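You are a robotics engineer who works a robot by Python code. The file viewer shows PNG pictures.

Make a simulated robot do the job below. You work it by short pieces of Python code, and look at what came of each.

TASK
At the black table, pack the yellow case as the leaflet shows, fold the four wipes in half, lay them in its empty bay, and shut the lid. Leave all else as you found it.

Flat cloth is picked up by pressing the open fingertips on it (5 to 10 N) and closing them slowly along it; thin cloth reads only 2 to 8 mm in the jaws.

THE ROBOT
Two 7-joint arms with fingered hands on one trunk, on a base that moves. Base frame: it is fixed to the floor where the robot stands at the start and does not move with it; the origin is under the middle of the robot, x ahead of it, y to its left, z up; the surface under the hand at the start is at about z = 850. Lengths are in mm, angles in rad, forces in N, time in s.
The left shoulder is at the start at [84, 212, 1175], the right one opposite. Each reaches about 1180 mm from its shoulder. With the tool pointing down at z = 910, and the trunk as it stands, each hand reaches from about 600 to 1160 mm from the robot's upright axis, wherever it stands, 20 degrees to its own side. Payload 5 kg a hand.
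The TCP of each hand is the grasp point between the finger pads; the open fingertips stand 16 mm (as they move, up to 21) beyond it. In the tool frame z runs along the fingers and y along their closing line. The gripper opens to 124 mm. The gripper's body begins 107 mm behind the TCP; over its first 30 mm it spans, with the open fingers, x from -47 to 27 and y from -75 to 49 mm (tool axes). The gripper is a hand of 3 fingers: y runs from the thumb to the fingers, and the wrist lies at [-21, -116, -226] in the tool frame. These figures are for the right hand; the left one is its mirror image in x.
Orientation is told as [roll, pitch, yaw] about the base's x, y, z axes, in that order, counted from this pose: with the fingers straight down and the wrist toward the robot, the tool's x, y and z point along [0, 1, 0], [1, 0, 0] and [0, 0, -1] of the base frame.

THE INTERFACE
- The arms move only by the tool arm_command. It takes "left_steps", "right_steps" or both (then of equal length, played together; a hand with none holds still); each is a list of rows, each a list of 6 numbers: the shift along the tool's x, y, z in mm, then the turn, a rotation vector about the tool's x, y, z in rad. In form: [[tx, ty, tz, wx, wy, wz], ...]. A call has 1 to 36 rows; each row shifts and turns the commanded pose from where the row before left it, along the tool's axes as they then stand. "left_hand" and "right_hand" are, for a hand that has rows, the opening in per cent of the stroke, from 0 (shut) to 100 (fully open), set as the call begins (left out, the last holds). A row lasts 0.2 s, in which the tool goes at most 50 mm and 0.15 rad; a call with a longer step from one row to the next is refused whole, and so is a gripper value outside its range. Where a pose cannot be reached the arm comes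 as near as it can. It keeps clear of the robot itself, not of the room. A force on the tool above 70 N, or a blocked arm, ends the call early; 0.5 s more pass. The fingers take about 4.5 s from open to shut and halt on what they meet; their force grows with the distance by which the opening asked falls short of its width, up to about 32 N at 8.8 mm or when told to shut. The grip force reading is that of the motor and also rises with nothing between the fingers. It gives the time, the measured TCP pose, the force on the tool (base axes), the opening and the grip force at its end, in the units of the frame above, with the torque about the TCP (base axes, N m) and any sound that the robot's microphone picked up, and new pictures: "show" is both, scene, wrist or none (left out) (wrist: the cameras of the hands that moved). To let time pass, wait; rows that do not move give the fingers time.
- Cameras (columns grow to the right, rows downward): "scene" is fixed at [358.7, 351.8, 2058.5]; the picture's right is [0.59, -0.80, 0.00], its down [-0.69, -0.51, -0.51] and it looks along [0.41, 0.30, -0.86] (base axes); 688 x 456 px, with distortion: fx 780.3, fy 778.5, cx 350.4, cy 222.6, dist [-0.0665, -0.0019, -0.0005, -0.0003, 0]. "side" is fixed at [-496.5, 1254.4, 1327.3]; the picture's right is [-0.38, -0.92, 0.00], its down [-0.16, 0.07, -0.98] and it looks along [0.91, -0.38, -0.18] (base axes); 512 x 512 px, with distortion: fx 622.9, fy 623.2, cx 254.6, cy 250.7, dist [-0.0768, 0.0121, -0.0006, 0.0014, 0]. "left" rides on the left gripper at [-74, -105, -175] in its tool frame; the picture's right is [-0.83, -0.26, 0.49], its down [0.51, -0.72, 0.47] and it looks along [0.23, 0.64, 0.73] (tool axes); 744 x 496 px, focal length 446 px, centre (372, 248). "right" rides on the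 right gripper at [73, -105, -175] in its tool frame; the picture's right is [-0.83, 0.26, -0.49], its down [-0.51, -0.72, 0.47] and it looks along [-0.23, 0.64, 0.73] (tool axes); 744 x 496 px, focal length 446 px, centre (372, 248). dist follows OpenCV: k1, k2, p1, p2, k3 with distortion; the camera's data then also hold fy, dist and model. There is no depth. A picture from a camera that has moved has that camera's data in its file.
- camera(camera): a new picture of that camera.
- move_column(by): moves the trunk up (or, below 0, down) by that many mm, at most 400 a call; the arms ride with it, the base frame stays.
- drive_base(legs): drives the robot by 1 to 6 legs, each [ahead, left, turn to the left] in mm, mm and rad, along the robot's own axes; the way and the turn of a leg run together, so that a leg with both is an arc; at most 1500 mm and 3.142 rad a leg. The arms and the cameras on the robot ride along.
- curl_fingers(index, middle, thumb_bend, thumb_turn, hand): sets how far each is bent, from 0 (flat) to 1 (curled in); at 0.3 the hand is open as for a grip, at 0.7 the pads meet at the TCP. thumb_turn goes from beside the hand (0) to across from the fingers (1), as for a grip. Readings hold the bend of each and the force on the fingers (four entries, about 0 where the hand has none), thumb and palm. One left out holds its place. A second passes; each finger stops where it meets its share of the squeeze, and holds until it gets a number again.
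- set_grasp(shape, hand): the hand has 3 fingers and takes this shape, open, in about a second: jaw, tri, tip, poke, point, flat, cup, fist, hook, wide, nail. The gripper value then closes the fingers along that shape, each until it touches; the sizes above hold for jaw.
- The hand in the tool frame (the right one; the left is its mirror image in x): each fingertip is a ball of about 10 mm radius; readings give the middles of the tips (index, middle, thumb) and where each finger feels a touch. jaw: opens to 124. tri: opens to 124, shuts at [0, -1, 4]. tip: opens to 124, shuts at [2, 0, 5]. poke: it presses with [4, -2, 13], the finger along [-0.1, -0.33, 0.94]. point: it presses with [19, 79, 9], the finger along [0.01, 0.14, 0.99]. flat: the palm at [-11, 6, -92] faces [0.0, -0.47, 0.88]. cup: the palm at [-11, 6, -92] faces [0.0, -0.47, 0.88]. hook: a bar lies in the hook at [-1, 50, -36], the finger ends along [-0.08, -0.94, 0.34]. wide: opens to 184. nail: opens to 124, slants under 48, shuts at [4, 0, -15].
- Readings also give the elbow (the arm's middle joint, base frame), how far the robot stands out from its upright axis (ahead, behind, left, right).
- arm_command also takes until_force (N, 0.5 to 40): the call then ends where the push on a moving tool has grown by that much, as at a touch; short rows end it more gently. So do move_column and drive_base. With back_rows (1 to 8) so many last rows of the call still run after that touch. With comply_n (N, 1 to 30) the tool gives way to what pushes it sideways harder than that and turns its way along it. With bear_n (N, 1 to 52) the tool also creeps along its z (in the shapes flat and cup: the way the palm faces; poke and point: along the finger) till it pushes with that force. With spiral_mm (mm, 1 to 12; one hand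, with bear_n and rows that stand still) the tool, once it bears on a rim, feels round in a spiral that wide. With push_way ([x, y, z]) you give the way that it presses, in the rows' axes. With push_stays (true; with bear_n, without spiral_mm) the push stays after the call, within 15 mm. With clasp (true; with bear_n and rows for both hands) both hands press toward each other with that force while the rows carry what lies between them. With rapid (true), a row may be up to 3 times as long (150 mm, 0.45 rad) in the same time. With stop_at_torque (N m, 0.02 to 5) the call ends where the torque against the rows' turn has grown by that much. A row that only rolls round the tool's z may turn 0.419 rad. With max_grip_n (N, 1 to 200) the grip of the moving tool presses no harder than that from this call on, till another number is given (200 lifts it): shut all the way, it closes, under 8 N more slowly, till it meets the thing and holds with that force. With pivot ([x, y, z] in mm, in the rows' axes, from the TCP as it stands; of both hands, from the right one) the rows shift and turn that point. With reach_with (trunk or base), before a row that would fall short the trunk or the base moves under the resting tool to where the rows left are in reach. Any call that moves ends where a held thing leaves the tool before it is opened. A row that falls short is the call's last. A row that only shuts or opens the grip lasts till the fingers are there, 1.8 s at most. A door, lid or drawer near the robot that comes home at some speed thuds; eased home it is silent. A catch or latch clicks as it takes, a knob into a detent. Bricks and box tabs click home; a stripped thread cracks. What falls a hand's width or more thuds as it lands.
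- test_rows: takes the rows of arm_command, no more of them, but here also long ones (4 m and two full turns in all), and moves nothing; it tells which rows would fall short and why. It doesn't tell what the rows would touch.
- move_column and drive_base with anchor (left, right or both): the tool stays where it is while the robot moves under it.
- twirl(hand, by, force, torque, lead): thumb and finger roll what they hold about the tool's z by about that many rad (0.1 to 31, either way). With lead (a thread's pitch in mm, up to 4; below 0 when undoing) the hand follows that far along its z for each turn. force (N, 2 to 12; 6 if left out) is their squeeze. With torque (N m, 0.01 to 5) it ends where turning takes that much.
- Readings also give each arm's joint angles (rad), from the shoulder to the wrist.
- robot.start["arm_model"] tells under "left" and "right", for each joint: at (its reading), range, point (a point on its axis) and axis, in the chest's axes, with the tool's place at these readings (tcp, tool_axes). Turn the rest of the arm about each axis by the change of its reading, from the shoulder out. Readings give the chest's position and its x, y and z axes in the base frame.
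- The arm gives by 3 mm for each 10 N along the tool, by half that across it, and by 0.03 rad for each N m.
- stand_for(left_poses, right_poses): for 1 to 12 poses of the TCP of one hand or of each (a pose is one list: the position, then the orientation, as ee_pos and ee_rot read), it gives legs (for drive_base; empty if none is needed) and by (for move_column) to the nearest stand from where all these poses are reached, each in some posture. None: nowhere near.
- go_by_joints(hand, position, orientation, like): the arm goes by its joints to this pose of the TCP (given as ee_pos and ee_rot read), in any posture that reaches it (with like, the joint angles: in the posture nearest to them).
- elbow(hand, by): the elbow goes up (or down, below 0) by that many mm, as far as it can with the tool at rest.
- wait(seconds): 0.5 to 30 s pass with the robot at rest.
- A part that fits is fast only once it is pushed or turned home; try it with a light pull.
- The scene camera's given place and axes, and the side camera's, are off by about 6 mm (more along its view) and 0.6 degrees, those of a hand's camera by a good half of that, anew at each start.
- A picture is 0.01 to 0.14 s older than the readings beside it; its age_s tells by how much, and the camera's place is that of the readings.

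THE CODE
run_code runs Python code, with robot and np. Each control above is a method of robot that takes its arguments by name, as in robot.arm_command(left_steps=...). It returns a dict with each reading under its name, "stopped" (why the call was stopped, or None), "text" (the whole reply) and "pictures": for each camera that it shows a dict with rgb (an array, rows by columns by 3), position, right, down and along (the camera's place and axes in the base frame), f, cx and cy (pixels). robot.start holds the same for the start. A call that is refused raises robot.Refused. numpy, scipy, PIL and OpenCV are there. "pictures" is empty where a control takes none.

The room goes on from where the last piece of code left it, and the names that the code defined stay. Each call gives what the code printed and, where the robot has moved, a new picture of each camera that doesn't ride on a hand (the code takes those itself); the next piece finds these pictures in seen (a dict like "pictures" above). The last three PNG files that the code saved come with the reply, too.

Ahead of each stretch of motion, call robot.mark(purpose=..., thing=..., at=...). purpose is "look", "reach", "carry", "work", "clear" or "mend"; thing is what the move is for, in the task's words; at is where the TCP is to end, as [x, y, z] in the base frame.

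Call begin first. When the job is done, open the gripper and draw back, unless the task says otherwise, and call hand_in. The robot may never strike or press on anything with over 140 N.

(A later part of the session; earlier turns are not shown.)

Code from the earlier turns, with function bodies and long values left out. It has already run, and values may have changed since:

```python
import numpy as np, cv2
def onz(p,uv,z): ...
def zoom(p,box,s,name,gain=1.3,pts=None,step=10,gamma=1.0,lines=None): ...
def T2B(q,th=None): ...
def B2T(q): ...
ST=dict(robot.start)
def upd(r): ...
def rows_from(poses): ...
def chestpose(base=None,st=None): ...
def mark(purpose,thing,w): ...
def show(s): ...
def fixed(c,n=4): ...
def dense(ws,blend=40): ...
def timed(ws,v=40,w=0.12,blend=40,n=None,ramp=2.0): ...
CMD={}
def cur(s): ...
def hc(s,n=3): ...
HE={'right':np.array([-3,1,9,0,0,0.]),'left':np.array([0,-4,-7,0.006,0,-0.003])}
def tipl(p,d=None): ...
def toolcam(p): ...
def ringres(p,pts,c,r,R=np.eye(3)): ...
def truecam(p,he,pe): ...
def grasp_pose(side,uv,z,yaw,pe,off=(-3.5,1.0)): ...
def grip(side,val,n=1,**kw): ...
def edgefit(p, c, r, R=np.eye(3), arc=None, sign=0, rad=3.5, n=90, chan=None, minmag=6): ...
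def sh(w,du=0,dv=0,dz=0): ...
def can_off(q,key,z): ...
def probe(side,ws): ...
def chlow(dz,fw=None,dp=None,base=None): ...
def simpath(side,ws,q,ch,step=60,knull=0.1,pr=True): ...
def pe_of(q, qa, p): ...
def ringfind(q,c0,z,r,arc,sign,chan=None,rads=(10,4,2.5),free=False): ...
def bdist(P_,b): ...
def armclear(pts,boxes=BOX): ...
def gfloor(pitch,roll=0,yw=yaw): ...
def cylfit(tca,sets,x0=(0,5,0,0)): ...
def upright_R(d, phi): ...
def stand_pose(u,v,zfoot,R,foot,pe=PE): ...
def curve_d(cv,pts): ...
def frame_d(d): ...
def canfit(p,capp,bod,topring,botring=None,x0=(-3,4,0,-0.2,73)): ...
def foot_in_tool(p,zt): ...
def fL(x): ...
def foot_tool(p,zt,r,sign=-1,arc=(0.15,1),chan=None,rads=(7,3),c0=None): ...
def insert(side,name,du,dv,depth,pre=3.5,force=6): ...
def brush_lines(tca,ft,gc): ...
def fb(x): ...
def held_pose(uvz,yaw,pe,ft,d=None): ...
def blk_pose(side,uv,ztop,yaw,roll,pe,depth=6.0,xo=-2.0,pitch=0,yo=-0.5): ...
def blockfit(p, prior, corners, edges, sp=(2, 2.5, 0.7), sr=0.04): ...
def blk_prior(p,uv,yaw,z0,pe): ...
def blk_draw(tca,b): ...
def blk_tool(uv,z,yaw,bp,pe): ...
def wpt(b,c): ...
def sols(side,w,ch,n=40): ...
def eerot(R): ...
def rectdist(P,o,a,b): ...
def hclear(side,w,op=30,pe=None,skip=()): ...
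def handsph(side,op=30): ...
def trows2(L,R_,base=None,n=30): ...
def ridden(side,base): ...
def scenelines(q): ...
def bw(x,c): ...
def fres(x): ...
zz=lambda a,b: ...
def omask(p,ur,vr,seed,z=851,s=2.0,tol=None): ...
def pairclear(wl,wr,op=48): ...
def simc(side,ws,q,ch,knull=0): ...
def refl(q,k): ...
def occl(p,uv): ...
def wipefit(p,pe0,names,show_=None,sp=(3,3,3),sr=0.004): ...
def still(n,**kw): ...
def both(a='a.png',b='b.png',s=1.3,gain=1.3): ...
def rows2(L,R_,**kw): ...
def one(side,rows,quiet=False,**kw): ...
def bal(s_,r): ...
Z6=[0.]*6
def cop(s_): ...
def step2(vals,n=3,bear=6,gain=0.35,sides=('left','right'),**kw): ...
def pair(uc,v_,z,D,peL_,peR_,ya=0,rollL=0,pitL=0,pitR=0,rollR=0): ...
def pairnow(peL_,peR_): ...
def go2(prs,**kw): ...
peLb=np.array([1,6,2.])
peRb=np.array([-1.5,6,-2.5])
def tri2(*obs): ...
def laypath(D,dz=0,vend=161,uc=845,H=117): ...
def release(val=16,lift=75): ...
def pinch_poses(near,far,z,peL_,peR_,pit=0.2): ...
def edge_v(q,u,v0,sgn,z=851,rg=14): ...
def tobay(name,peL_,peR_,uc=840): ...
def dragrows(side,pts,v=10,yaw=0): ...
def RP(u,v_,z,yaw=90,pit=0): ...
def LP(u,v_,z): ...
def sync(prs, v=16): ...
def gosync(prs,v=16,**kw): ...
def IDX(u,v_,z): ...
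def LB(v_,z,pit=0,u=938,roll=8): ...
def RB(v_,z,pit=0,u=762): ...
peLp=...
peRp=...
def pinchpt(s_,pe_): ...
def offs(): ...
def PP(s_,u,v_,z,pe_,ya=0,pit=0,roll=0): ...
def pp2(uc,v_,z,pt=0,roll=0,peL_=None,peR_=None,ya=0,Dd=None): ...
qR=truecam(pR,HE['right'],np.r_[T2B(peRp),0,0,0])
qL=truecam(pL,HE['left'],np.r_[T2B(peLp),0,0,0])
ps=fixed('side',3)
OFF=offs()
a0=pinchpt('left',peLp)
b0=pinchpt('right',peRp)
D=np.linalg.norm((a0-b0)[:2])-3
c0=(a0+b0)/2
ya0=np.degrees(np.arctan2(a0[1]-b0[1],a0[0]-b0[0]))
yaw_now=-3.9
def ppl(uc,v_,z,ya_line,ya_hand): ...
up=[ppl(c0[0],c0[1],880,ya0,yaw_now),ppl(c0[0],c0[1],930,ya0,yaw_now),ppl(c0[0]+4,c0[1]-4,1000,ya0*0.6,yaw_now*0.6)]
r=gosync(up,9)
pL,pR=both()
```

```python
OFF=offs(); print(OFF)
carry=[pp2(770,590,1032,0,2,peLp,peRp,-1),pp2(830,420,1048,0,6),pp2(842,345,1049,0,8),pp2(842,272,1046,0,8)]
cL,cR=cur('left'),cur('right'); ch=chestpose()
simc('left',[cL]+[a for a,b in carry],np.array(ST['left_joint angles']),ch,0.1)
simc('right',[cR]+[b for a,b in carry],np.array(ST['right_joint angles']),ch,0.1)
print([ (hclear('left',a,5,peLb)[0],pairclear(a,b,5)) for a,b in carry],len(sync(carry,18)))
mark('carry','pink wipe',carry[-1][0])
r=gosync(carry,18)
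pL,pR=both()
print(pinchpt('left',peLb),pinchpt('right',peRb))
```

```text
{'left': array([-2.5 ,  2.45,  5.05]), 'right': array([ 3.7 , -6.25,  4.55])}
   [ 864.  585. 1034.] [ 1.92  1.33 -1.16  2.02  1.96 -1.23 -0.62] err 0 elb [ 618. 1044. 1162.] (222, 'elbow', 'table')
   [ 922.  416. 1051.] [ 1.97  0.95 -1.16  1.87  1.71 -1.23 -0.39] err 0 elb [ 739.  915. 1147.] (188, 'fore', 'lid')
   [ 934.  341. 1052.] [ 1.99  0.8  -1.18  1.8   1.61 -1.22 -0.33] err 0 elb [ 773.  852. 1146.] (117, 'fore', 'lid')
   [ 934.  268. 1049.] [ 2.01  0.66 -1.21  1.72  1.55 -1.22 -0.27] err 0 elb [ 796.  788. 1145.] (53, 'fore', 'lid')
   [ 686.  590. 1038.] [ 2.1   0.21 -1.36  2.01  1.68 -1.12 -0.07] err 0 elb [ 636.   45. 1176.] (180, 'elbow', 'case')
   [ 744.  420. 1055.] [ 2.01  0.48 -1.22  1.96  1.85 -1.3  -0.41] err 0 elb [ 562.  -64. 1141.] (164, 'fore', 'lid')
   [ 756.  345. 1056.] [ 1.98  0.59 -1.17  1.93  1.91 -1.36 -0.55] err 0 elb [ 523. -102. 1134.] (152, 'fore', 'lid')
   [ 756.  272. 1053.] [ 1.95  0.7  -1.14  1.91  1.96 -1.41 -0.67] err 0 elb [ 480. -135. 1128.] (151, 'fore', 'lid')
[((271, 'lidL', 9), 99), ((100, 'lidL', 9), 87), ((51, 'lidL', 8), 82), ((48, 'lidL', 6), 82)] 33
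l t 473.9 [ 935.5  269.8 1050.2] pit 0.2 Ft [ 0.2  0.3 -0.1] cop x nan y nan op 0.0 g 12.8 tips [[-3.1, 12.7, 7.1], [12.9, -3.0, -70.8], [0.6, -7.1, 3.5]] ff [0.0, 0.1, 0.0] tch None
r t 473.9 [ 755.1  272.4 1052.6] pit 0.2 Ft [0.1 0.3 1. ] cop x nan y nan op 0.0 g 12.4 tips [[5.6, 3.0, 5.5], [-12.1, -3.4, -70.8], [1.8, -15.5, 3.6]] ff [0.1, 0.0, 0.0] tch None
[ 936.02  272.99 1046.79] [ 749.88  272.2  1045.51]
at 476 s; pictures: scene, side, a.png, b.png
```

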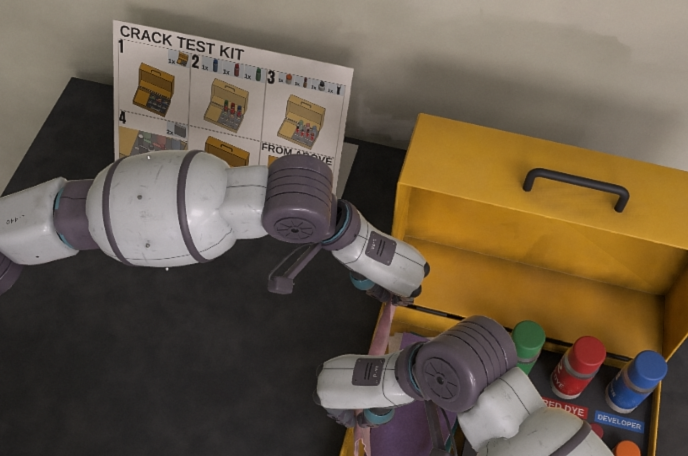

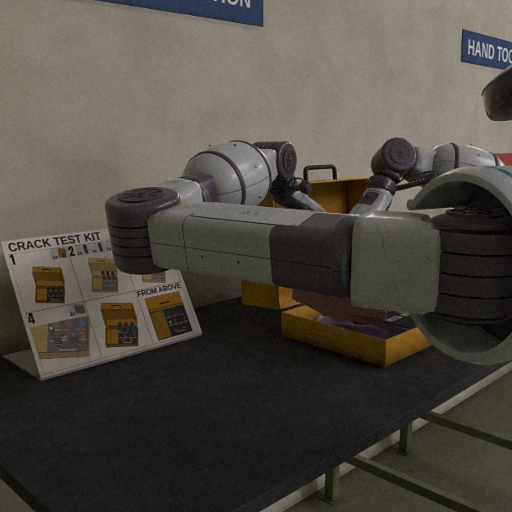

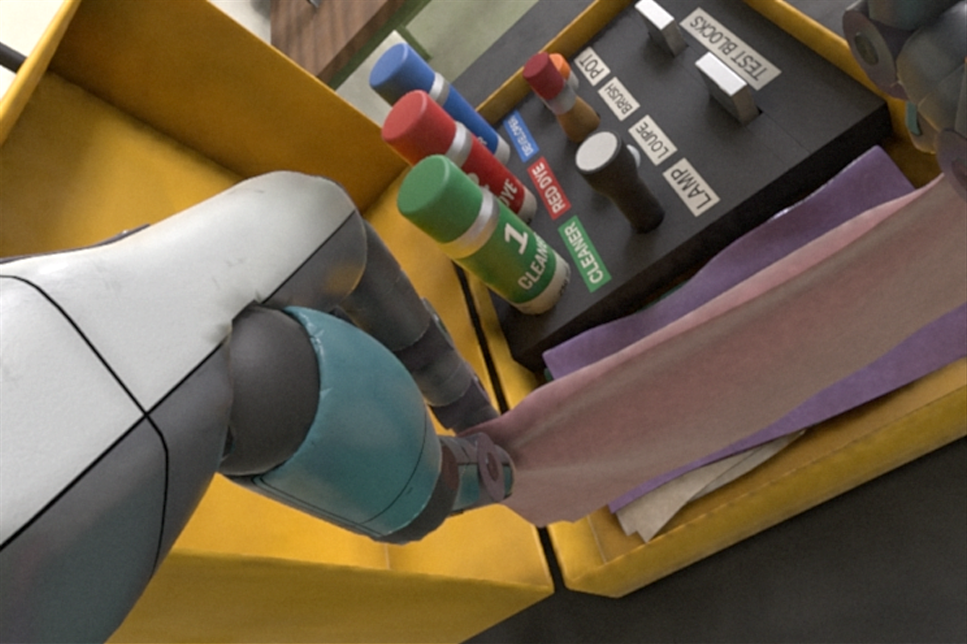

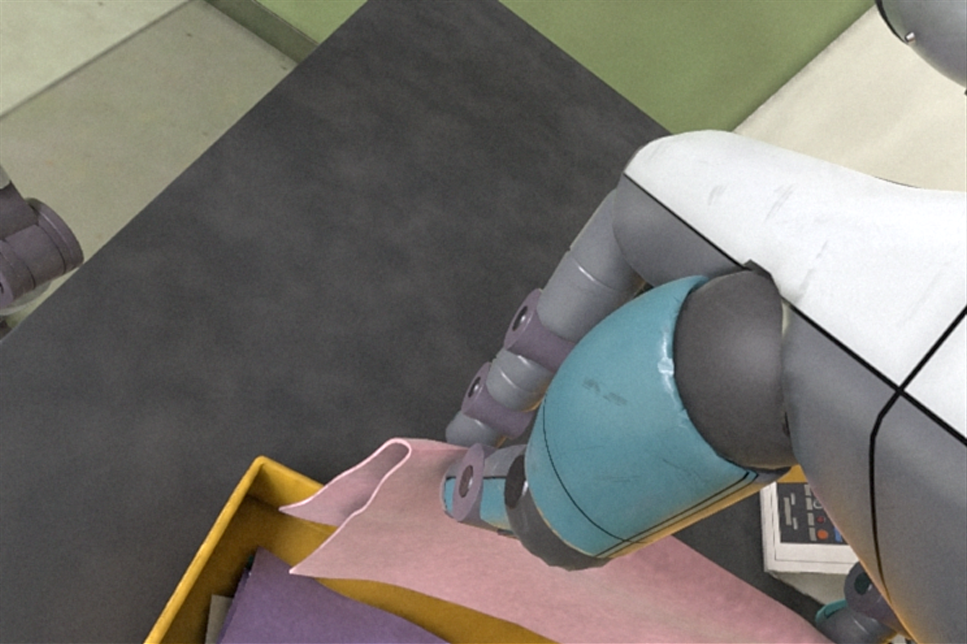

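```python
qR=truecam(pR,HE['right'],np.r_[T2B(peRb),0,0,0]); qL=truecam(pL,HE['left'],np.r_[T2B(peLb),0,0,0])
print(B2T(onz(qR,np.array((280,511))/1.3,941)).round(),B2T(onz(qR,np.array((290,572))/1.3,921)).round())
print([B2T(onz(qL,np.array(px)/1.3,932)).round() for px in [(540,526),(575,521),(700,455),(850,375)]])
print('purple',[B2T(onz(qL,np.array(px)/1.3,872)).round() for px in [(543,353),(610,509),(878,146),(700,470),(900,388)]], B2T(onz(qR,np.array((258,549))/1.3,868)).round())
print('white',[B2T(onz(qL,np.array(px)/1.3,864)).round() for px in [(628,537),(646,542),(805,432)]])
OFF=offs()
lay=[pp2(842,271,1010,0,8),pp2(842,274,994,1,8),pp2(842,257,972,3,8),pp2(842,222,939,7,8),pp2(842,187,913,11,8),pp2(842,166,900,14,8),(pp2(842,154,895,18,8)[0],pp2(842,150,894,18,8)[1])]
for a,b in lay[-3:]: print(hclear('left',a,5,peLb),hclear('left',a,17,peLb)[:2],hclear('right',b,17,peRb)[:2])
```

```text
[710. 261. 941.] [729. 244. 921.]
[array([983., 262., 932.]), array([962., 269., 932.]), array([886., 271., 932.]), array([811., 272., 932.])]
purple [array([964., 119., 872.]), array([963., 250., 872.]), array([710., 135., 872.]), array([902., 256., 872.]), array([792., 267., 872.])] [716. 260. 868.]
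white [array([962., 268., 864.]), array([953., 275., 864.]), array([842., 262., 864.])]
[(24, 'wallB', 6), (39, 'lidL', 20), (45, 'green', 9)] [(24, 'wallB', 6), (39, 'lidL', 20)] [(42, 'wallF', 1), (44, 'wallL', 8)]
[(23, 'wallB', 6), (28, 'green', 9), (29, 'foam', 1)] [(23, 'wallB', 6), (24, 'green', 9)] [(23, 'foam', 13), (41, 'wallF', 1)]
[(18, 'foam', 0), (20, 'green', 9), (23, 'wallB', 6)] [(14, 'foam', 0), (16, 'green', 9)] [(9, 'foam', 13), (41, 'wallF', 1)]
at 476 s; pictures: none, as the robot has not moved
```

```python
uc=837
lay=[pp2(uc,273,1012,0,8),pp2(uc,276,995,1,8),pp2(uc,259,973,3,8),pp2(uc,224,940,7,8),pp2(uc,189,914,11,8),pp2(uc,168,901,14,8),(pp2(uc,156,895,18,8)[0],pp2(uc,153,895,18,8)[1])]
mark('carry','pink wipe',lay[-1][0])
r=gosync(lay,13)
pL,pR=both()
print(pinchpt('left',peLb),pinchpt('right',peRb))
```

```text
l t 481.5 [930.2 154.1 897.7] pit 18.3 Ft [-0.   0.3 -0.2] cop x nan y nan op 0.0 g 12.7 tips [[-3.3, 11.9, 7.1], [12.9, -3.0, -70.8], [-0.1, -6.5, 3.5]] ff [0.1, 0.0, 0.0] tch None
r t 481.5 [750.8 154.3 899.2] pit -10.6 Ft [-0.2  0.3  0.2] cop x nan y nan op 0.0 g 13.2 tips [[5.6, 3.0, 5.5], [-12.1, -3.4, -70.8], [1.6, -14.0, 4.1]] ff [0.0, 0.0, 0.0] tch None
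[930.12 155.87 895.32] [745.67 153.99 892.99]
at 484 s; pictures: scene, side, a.png, b.png
```

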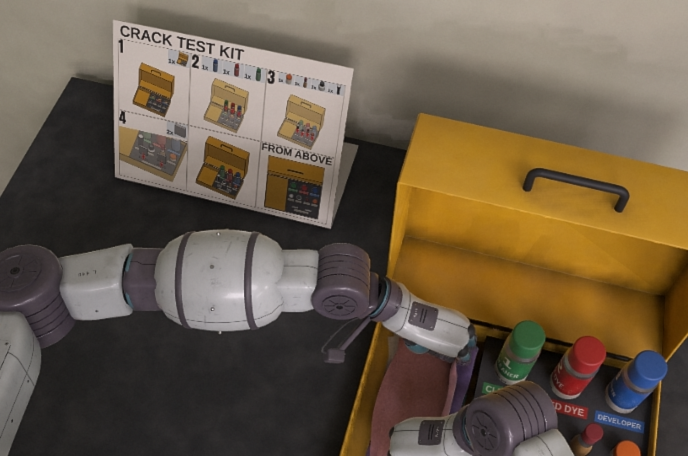

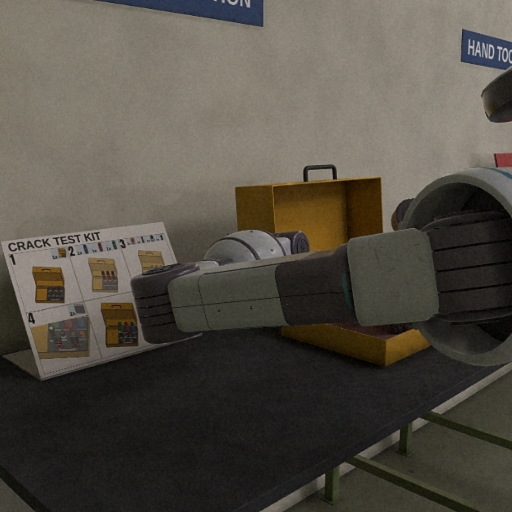

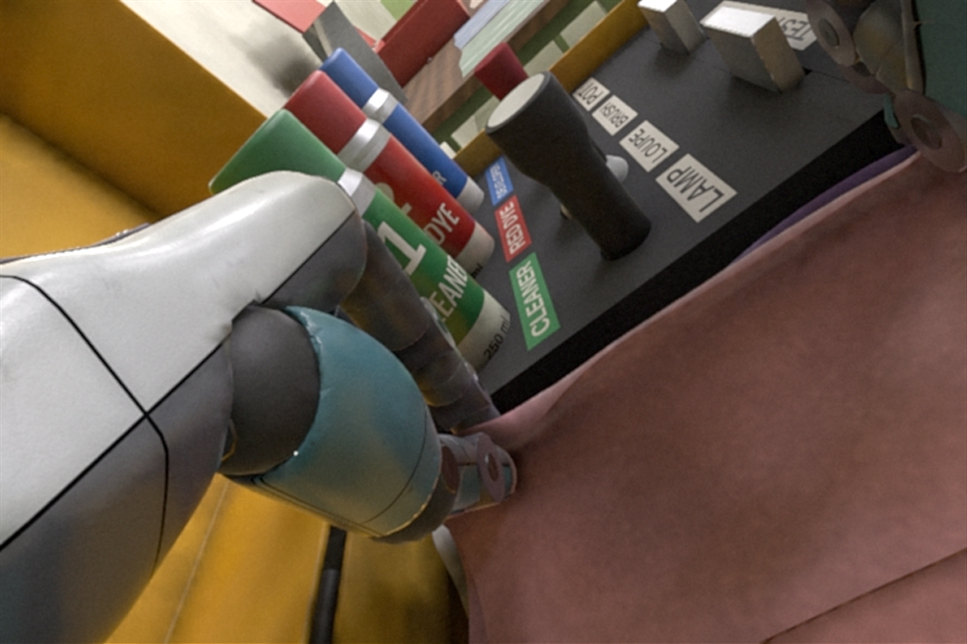

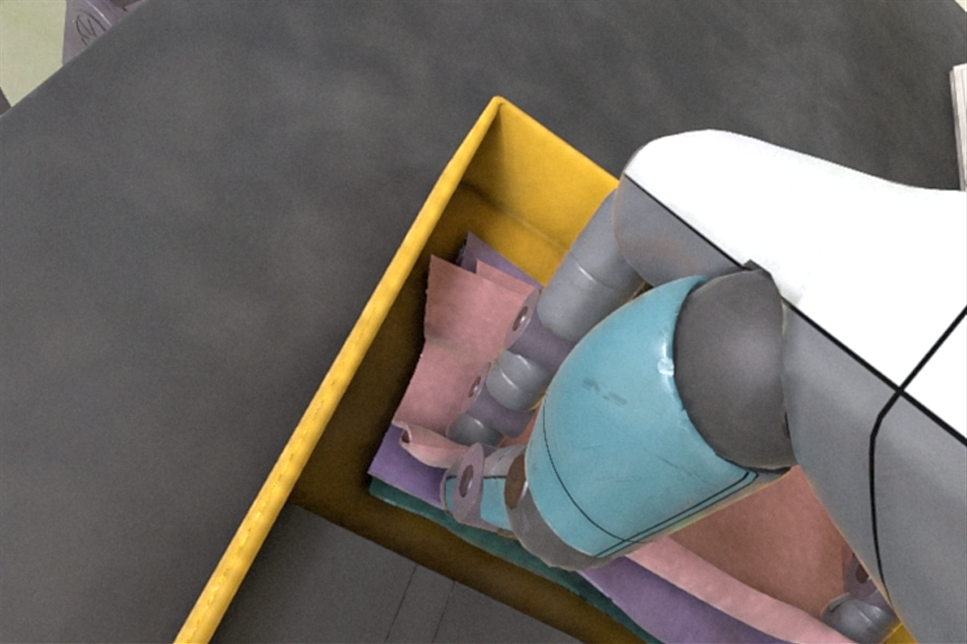

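```python
qR=truecam(pR,HE['right'],np.r_[T2B(peRb),0,0,0]); qL=truecam(pL,HE['left'],np.r_[T2B(peLb),0,0,0])
for px in [(432,255),(477,260),(470,233),(423,345),(392,424),(402,442),(368,474)]:
    print(px,[B2T(onz(qR,np.array(px)/1.3,z)).round() for z in (870,880,895)])
print([B2T(onz(qL,np.array(px)/1.3,875)).round() for px in [(770,640),(965,550),(467,600),(483,640)]])
zoom(pR,(260,160,440,400),4,'c.png',gain=1.5,gamma=0.8,step=20)
pc=fixed('scene',3); zoom(pc,(330,290,500,456),5,'d.png',gain=1.8,gamma=0.8,step=10)
for v_,pt,z in [(153,18,895),(146,18,895),(146,10,895),(143,18,898),(143,26,897)]:
    a,b=pp2(uc,v_,z,pt,8)
    print(v_,pt,z,hclear('left',a,5,peLb)[:2],hclear('left',a,14,peLb)[:1],hclear('right',b,5,peRb)[:1],hclear('right',b,14,peRb)[:1])
```

```text
(432, 255) [array([702., 234., 870.]), array([701., 227., 880.]), array([699., 217., 895.])]
(477, 260) [array([721., 244., 870.]), array([719., 237., 880.]), array([716., 226., 895.])]
(470, 233) [array([713., 255., 870.]), array([711., 247., 880.]), array([709., 236., 895.])]
(423, 345) [array([716., 194., 870.]), array([714., 190., 880.]), array([712., 183., 895.])]
(392, 424) [array([719., 160., 870.]), array([717., 156., 880.]), array([714., 152., 895.])]
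(402, 442) [array([725., 155., 870.]), array([723., 152., 880.]), array([720., 148., 895.])]
(368, 474) [array([719., 139., 870.]), array([717., 137., 880.]), array([714., 134., 895.])]
[array([870., 249., 875.]), array([825., 250., 875.]), array([961., 196., 875.]), array([955., 213., 875.])]
153 18 895 [(17, 'foam', 0), (19, 'green', 9)] [(14, 'foam', 0)] [(15, 'foam', 13)] [(13, 'foam', 13)]
146 18 895 [(11, 'foam', 0), (12, 'green', 9)] [(8, 'foam', 0)] [(10, 'foam', 13)] [(9, 'foam', 13)]
146 10 895 [(3, 'green', 9), (10, 'foam', 0)] [(0, 'green', 9)] [(9, 'foam', 13)] [(7, 'foam', 13)]
143 18 898 [(9, 'green', 9), (10, 'foam', 0)] [(6, 'green', 9)] [(11, 'foam', 13)] [(9, 'foam', 12)]
143 26 897 [(10, 'foam', 0), (19, 'green', 8)] [(9, 'foam', 0)] [(12, 'foam', 12)] [(9, 'foam', 12)]
at 488 s; pictures: c.png, d.png
```

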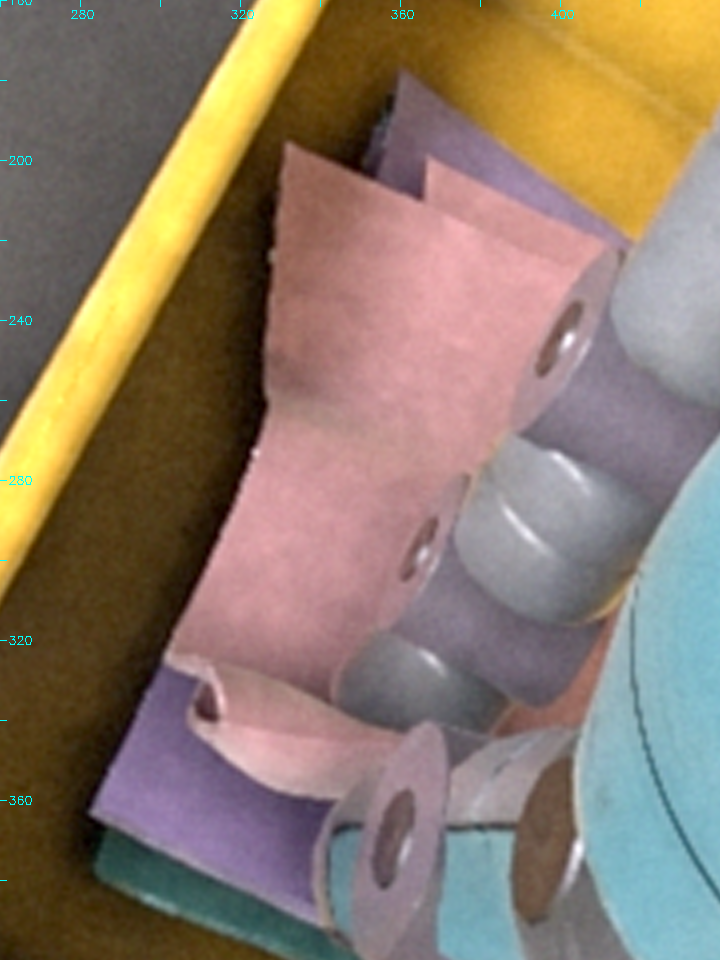

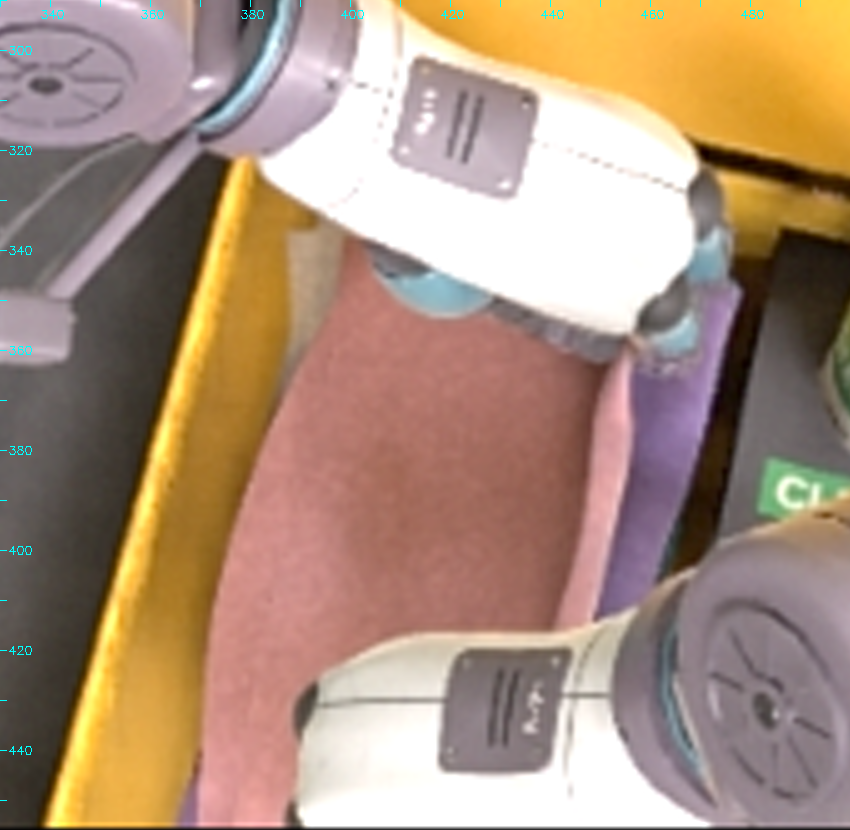

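```python
a=pp2(uc,145,895,22,8)[0]; b=pp2(uc,141,897,22,8)[1]
print(hclear('left',a,18,peLb),hclear('right',b,18,peRb))
mark('carry','pink wipe',a)
r=gosync([(a,b)],7)
pL,pR=both('c.png','d.png')
```

```text
[(7, 'foam', 0), (12, 'green', 8), (29, 'wallB', 6)] [(6, 'foam', 12), (36, 'wallF', 1), (67, 'lamp', 15)]
l t 490.2 [930.4 143.7 897.6] pit 22.0 Ft [-0.1  0.1 -0.1] cop x nan y nan op 0.0 g 13.3 tips [[-3.3, 11.9, 7.1], [12.9, -3.0, -70.8], [-0.1, -6.5, 3.5]] ff [0.0, 0.0, 0.0] tch None
r t 490.2 [750.3 143.1 900.5] pit -12.9 Ft [-0.2  0.6  0.3] cop x nan y nan op 0.0 g 13.1 tips [[5.6, 3.0, 5.5], [-12.1, -3.4, -70.8], [1.6, -14.0, 4.1]] ff [0.1, 0.1, 0.1] tch None
at 493 s; pictures: scene, side, c.png, d.png
```

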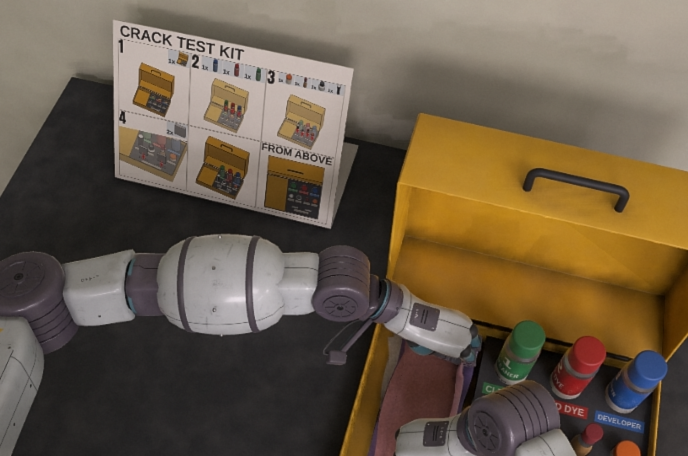

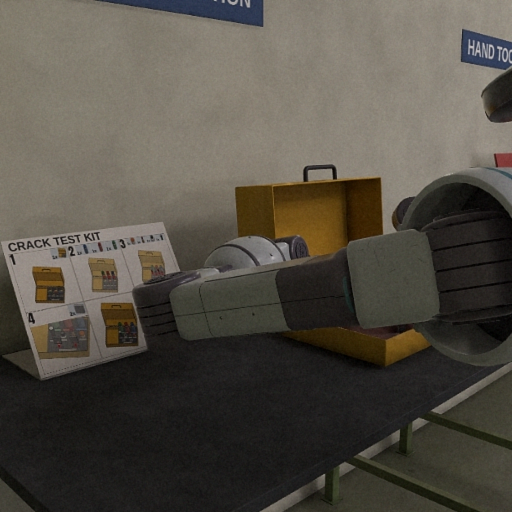

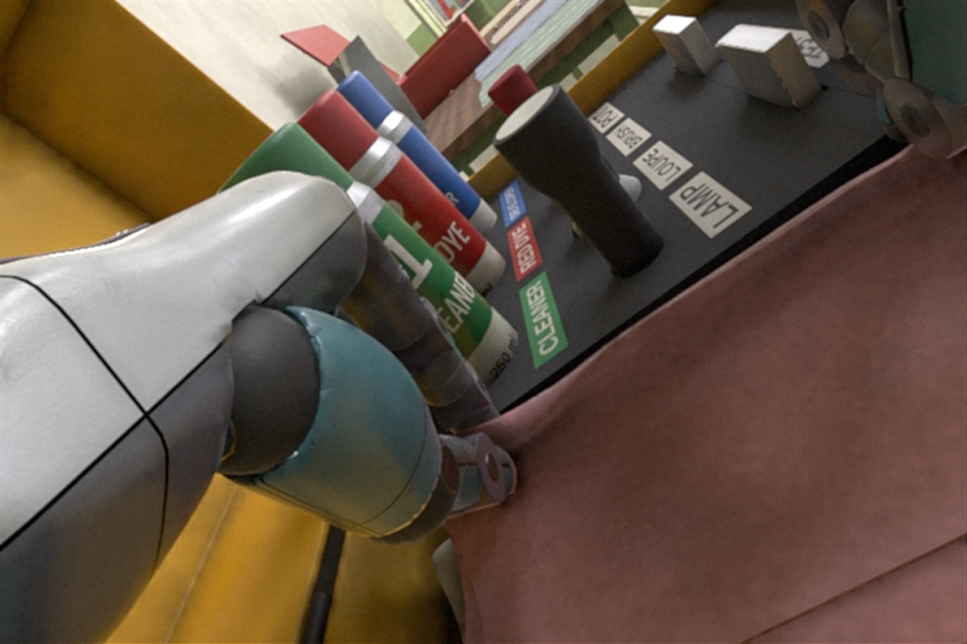

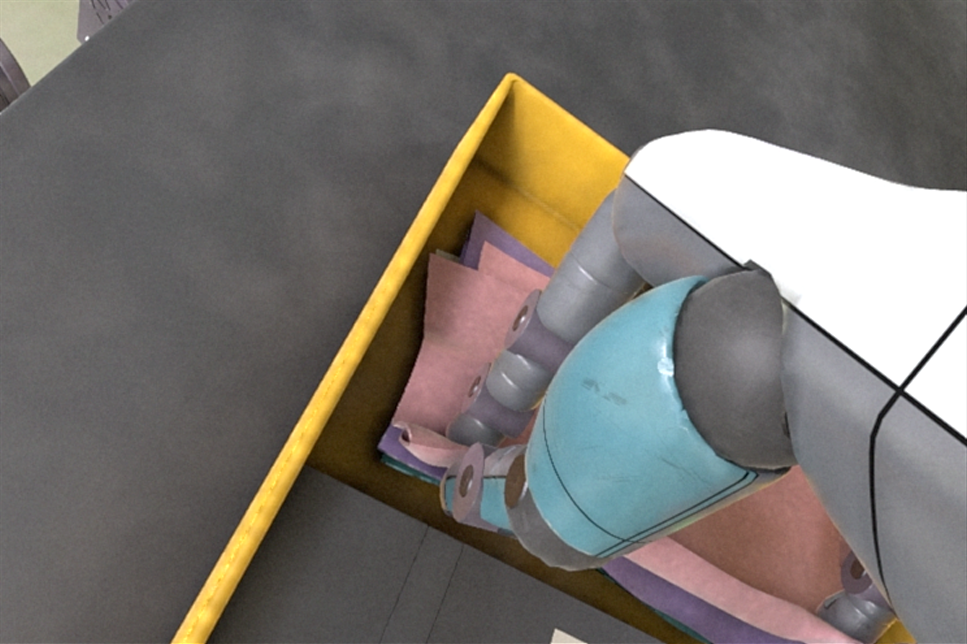

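```python
def pk():
    qR=truecam(pR,HE['right'],np.r_[T2B(peRb),0,0,0]); return qR
qR=pk(); print([B2T(onz(qR,np.array(px)/1.3,z)).round() for px,z in [((430,254),873),((486,241),870),((476,211),868)]])
a=pp2(uc,157,892,20,8)[0]; b=pp2(uc,157,892,20,8)[1]
mark('mend','pink wipe',a)
r=gosync([(a,b)],7)
pL,pR=both('c.png','d.png')
```

```text
[array([701., 218., 873.]), array([721., 241., 870.]), array([711., 254., 868.])]
l t 494.8 [927.7 155.5 893.9] pit 20.2 Ft [-0.2  0.2 -0.1] cop x nan y nan op 0.0 g 13.1 tips [[-3.3, 11.9, 7.1], [12.9, -3.0, -70.8], [-0.1, -6.5, 3.5]] ff [0.1, 0.1, 0.0] tch None
r t 494.8 [750.4 158.4 896.2] pit -11.9 Ft [-0.2 -0.2  0.4] cop x nan y nan op 0.0 g 13.1 tips [[5.6, 3.0, 5.5], [-12.1, -3.4, -70.8], [1.6, -14.0, 4.1]] ff [0.1, 0.0, 0.0] tch None
at 497 s; pictures: scene, side, c.png, d.png
```

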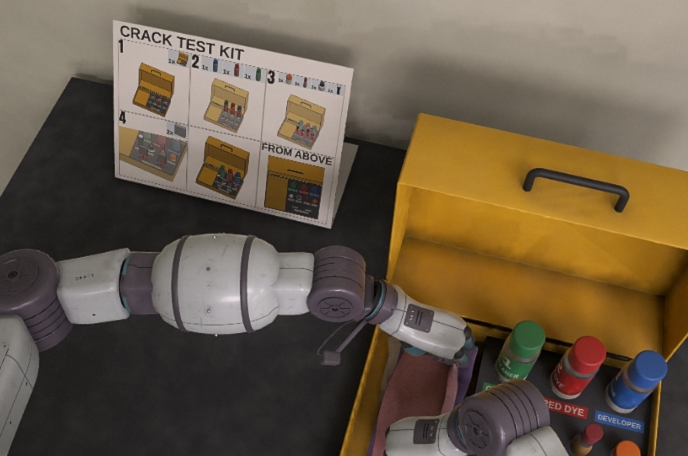

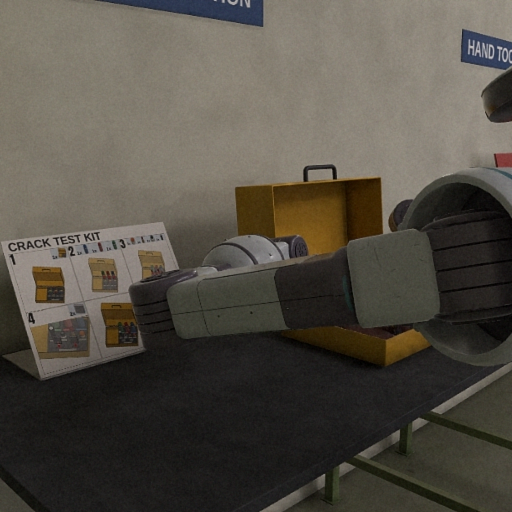

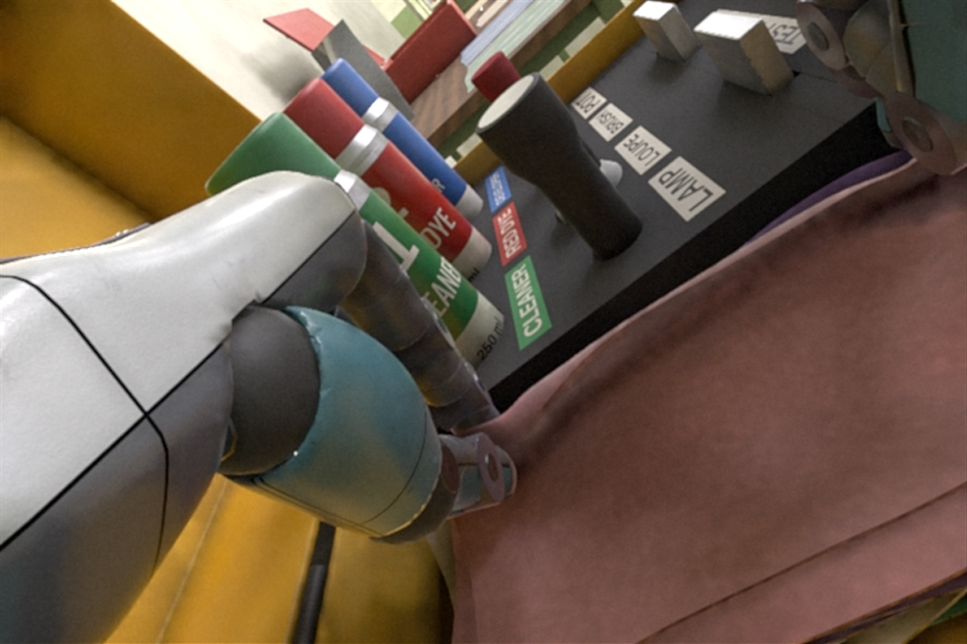

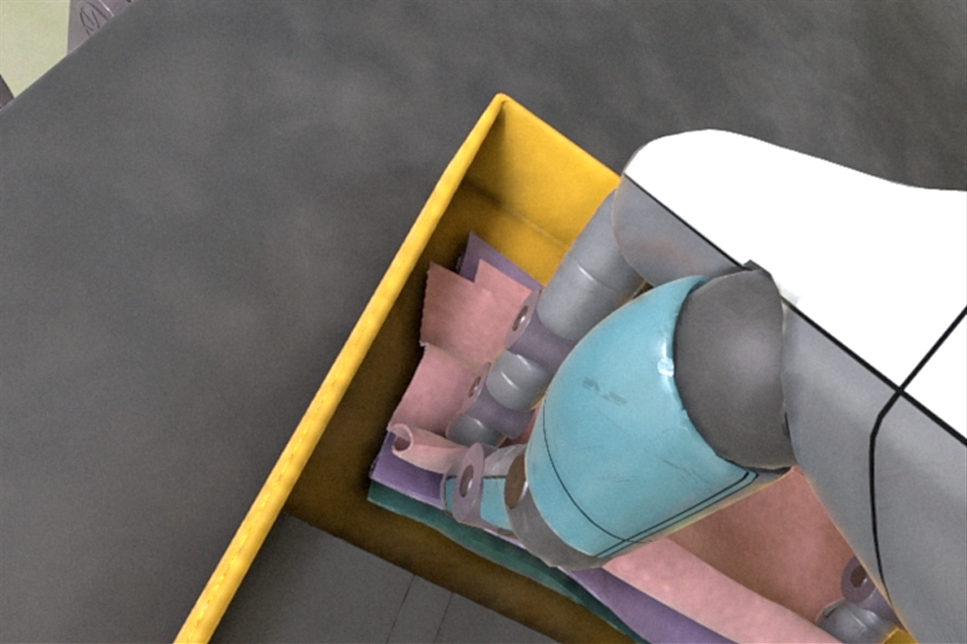

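```python
qR=truecam(pR,HE['right'],np.r_[T2B(peRb),0,0,0]); qL=truecam(pL,HE['left'],np.r_[T2B(peLb),0,0,0])
print([B2T(onz(qR,np.array(px)/1.3,z)).round() for px,z in [((431,262),873),((479,260),870),((471,232),868)]])
print('top',[B2T(onz(qL,np.array(px)/1.3,875)).round() for px in [(640,642),(800,562),(965,483)]])
print('bot',[B2T(onz(qL,np.array(px)/1.3,872)).round() for px in [(810,642),(965,570)]])
pc=fixed('scene',4); zoom(pc,(350,320,490,456),6,'d.png',gain=1.9,gamma=0.8,step=10)
zoom(pR,(270,160,430,400),4,'c.png',gain=1.5,gamma=0.8,step=20)
```

```text
[array([702., 229., 873.]), array([721., 245., 870.]), array([713., 257., 868.])]
top [array([897., 240., 875.]), array([852., 241., 875.]), array([815., 243., 875.])]
bot [array([860., 256., 872.]), array([826., 256., 872.])]
at 502 s; pictures: d.png, c.png
```

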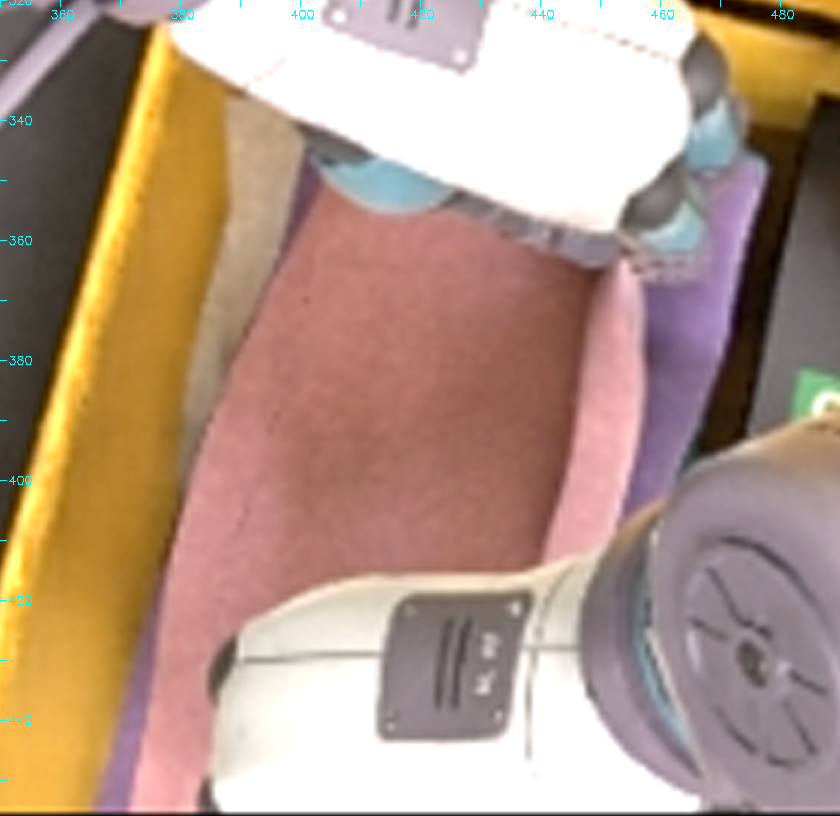

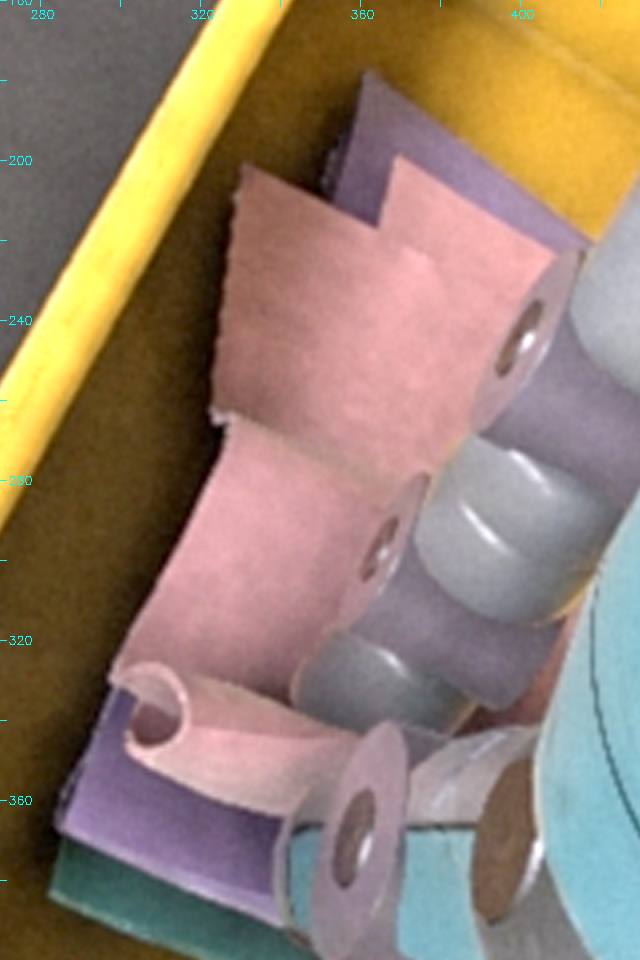

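```python
a=pp2(uc,149,892,20,8)[0]; b=pp2(uc,149,893,20,8)[1]
mark('carry','pink wipe',a)
r=gosync([(a,b)],7)
cL=cur('left'); cR=cur('right')
a=sh(cL,-1.5,-2,1); b=sh(cR,1.5,-3,1)
print(hclear('left',a,20,peLb),hclear('right',b,20,peRb))
mark('clear','pink wipe',sh(a,0,10,75))
pl=[cL,cL,cL,a,a]+timed([a,sh(a,0,-1,30),sh(a,0,10,75)],22,0.12,15)[1:]
pr=[cR,cR,cR,b,b]+timed([b,sh(b,0,-1,30),sh(b,0,10,75)],22,0.12,15)[1:]
r=upd(robot.arm_command(left_steps=rows_from(pl),right_steps=rows_from(pr),left_hand=17,right_hand=17))
print(r['stopped']); CMD['left']=pl[-1]; CMD['right']=pr[-1]; show('left'); show('right')
pL,pR=both()
```

```text
l t 503.9 [927.5 147.8 893.7] pit 20.0 Ft [0.3 0.1 0.1] cop x nan y nan op 0.0 g 13.2 tips [[-3.3, 11.9, 7.1], [12.9, -3.0, -70.8], [-0.1, -6.5, 3.5]] ff [0.1, 0.0, 0.0] tch None
r t 503.9 [750.  149.8 896.5] pit -11.8 Ft [-0.1  0.3  0.2] cop x nan y nan op 0.0 g 12.6 tips [[5.6, 3.0, 5.5], [-12.1, -3.4, -70.8], [1.6, -14.0, 4.1]] ff [0.0, 0.1, 0.1] tch None
[(6, 'foam', 0), (11, 'green', 9), (30, 'wallB', 6)] [(7, 'foam', 12), (37, 'wallF', 1), (64, 'wallL', 3)]
None
left T [925.8 155.7 969.4] yaw/pitch/roll [-90.   20.    8.2] F [ 0.5 -0.4  0. ] open 22.9 grip 0.1 q [ 1.9   0.61 -1.34  1.69  1.56 -0.7  -0.35] elb [ 797.  764. 1095.]
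right T [751.2 157.6 973. ] yaw/pitch/roll [ 90.  -11.8   0.1] F [-0.1  0.2 -1.1] open 22.9 grip 0.1 q [ 2.06  0.86 -1.4   1.9   1.9  -1.41 -0.85] elb [ 421. -174. 1160.]
at 507 s; pictures: scene, side, a.png, b.png
```

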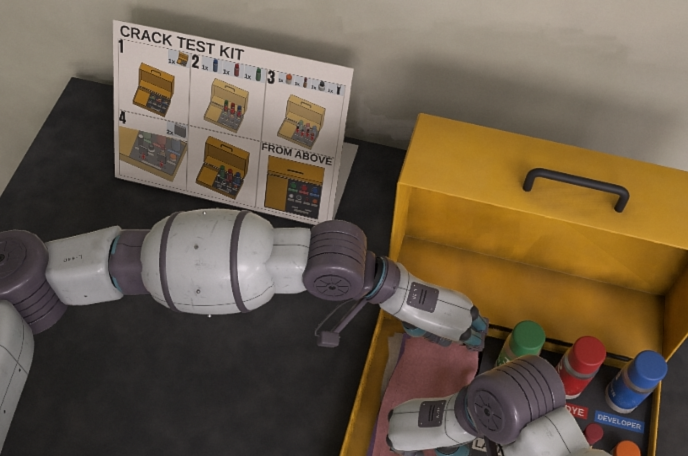

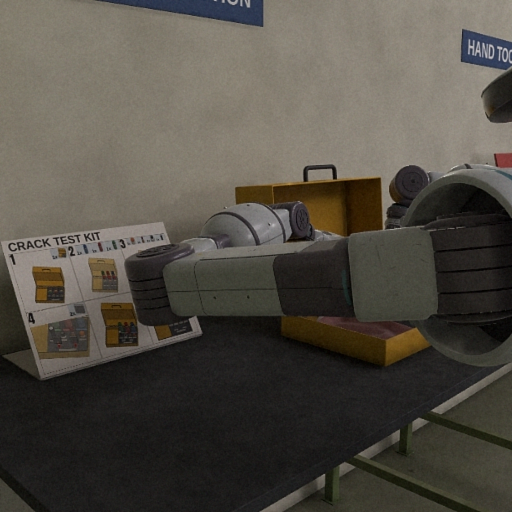

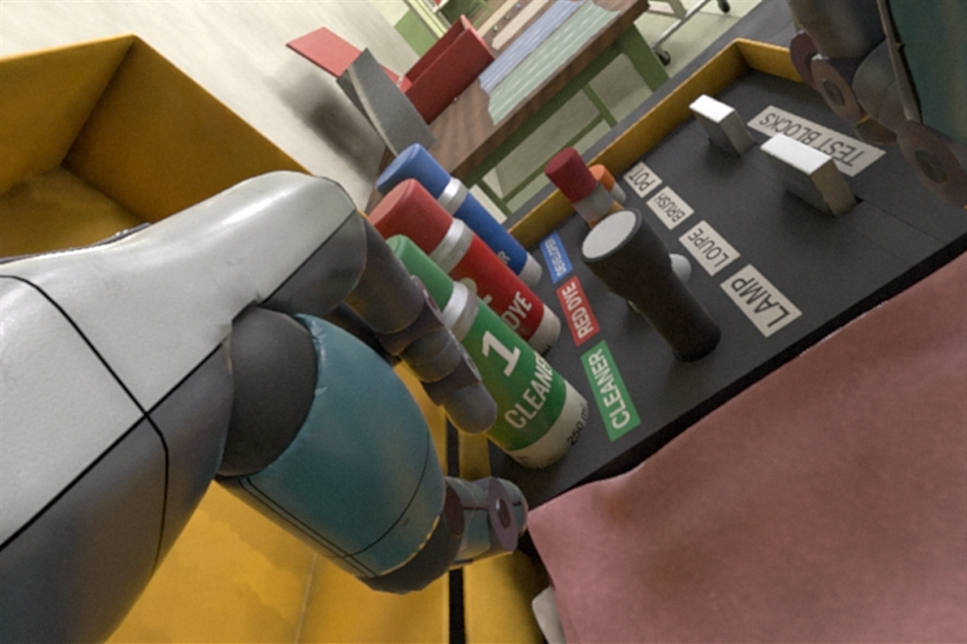

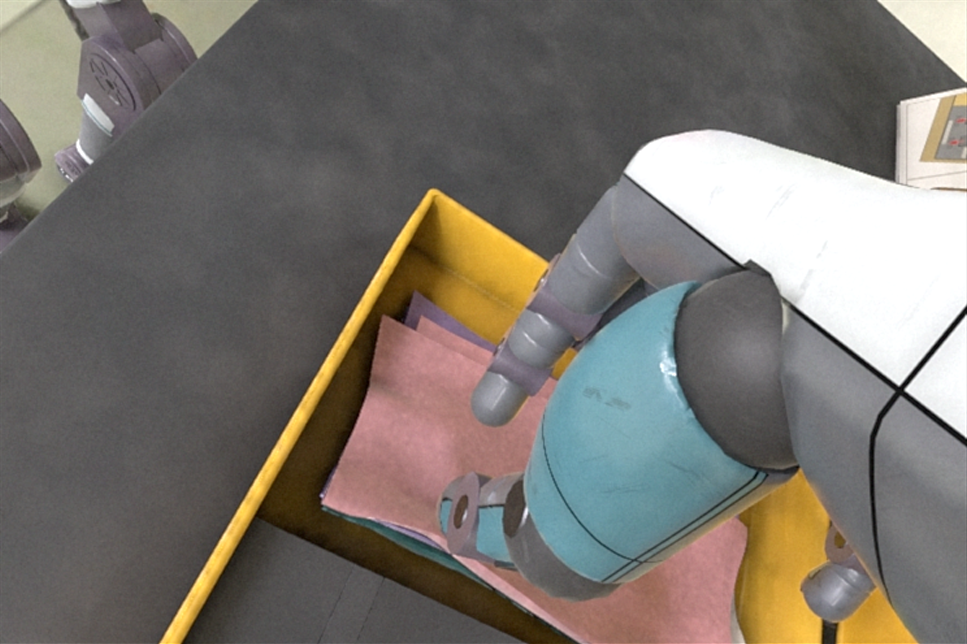

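```python
qR=truecam(pR,HE['right'],np.r_[T2B(peRb),0,0,0]); qL=truecam(pL,HE['left'],np.r_[T2B(peLb),0,0,0])
print('pink',[B2T(onz(qR,np.array(px)/1.3,z)).round() for px,z in [((384,315),873),((422,316),870),((323,503),876)]],B2T(onz(qL,np.array((528,512))/1.3,880)).round())
pc=fixed('scene',6); ps=fixed('side',6)
zoom(pc,(505,150,650,230),6.5,'c.png',gain=1.6,gamma=0.85,step=5)
zoom(ps,(225,150,395,215),5.5,'d.png',gain=1.9,gamma=0.85,step=5)
```

```text
pink [array([704., 232., 873.]), array([722., 245., 870.]), array([720., 134., 876.])] [966. 111. 880.]
at 507 s; pictures: c.png, d.png
```

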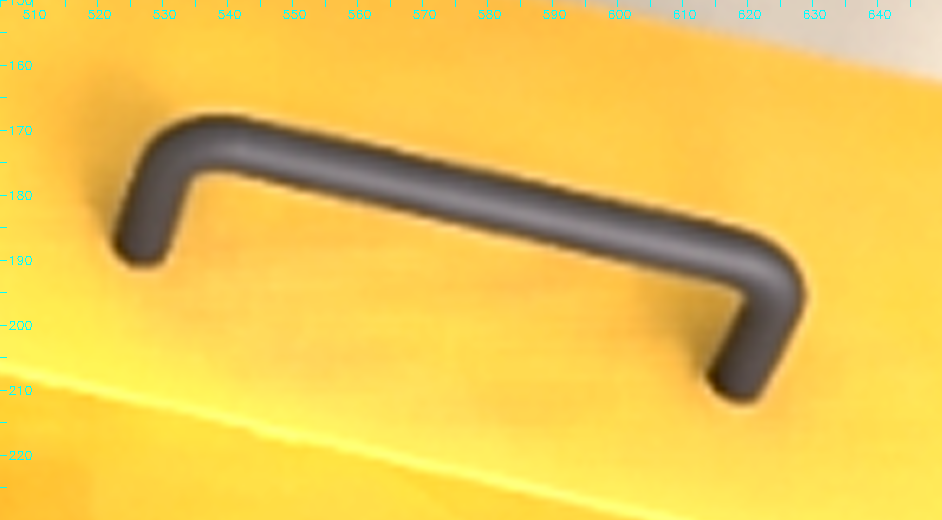

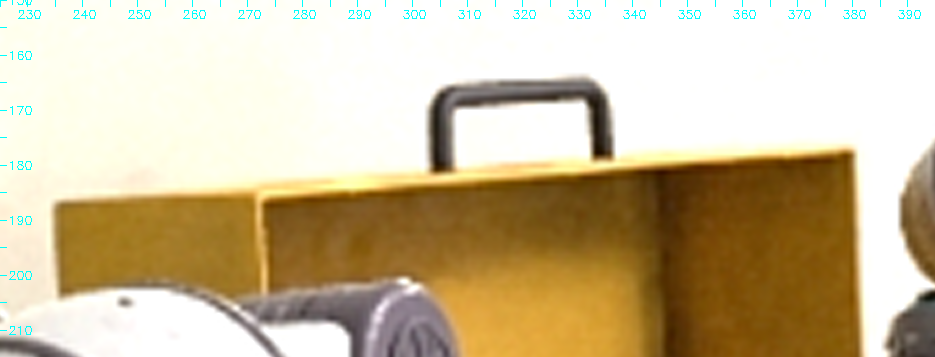

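```python
def zp(x,y,box,s): return (box[0]+x/s,box[1]+y/s)
bc=(505,150); bs=(225,150)
print('foot L',tri2((pc,zp(141,243,bc,6.5)),(ps,zp(442,172,bs,5.5))))
print('foot R',tri2((pc,zp(735,380,bc,6.5)),(ps,zp(602,160,bs,5.5))))
print('corner L',tri2((pc,zp(176,131,bc,6.5)),(ps,zp(440,97,bs,5.5))))
print('corner R',tri2((pc,zp(790,266,bc,6.5)),(ps,zp(599,86,bs,5.5))))
zoom(pc,(375,100,445,200),8,'a.png',gain=1.3,gamma=0.9,step=5)
zoom(pc,(370,280,688,390),3.2,'b.png',gain=1.6,gamma=0.85,step=10)
print('lid front-left top',tri2((pc,(398.3,181.5)),(ps,zp(259,196,bs,5.5))))
print('lid back-left top',tri2((pc,(419.5,113.5)),(ps,zp(56,203,bs,5.5))))
```

```text
foot L (array([1057.4,  126.2, 1211.4]), [0.0, 0.0])
foot R (array([1056.8,    6.7, 1211.1]), [0.1, 0.1])
corner L (array([1059.8,  126.3, 1246.6]), [0.7, 0.7])
corner R (array([1059.8,    6.8, 1247.4]), [0.5, 0.5])
lid front-left top (array([1020.8,  289.3, 1212.1]), [0.9, 0.9])
lid back-left top (array([1147.7,  289.3, 1201.6]), [0.1, 0.1])
at 507 s; pictures: a.png, b.png
```

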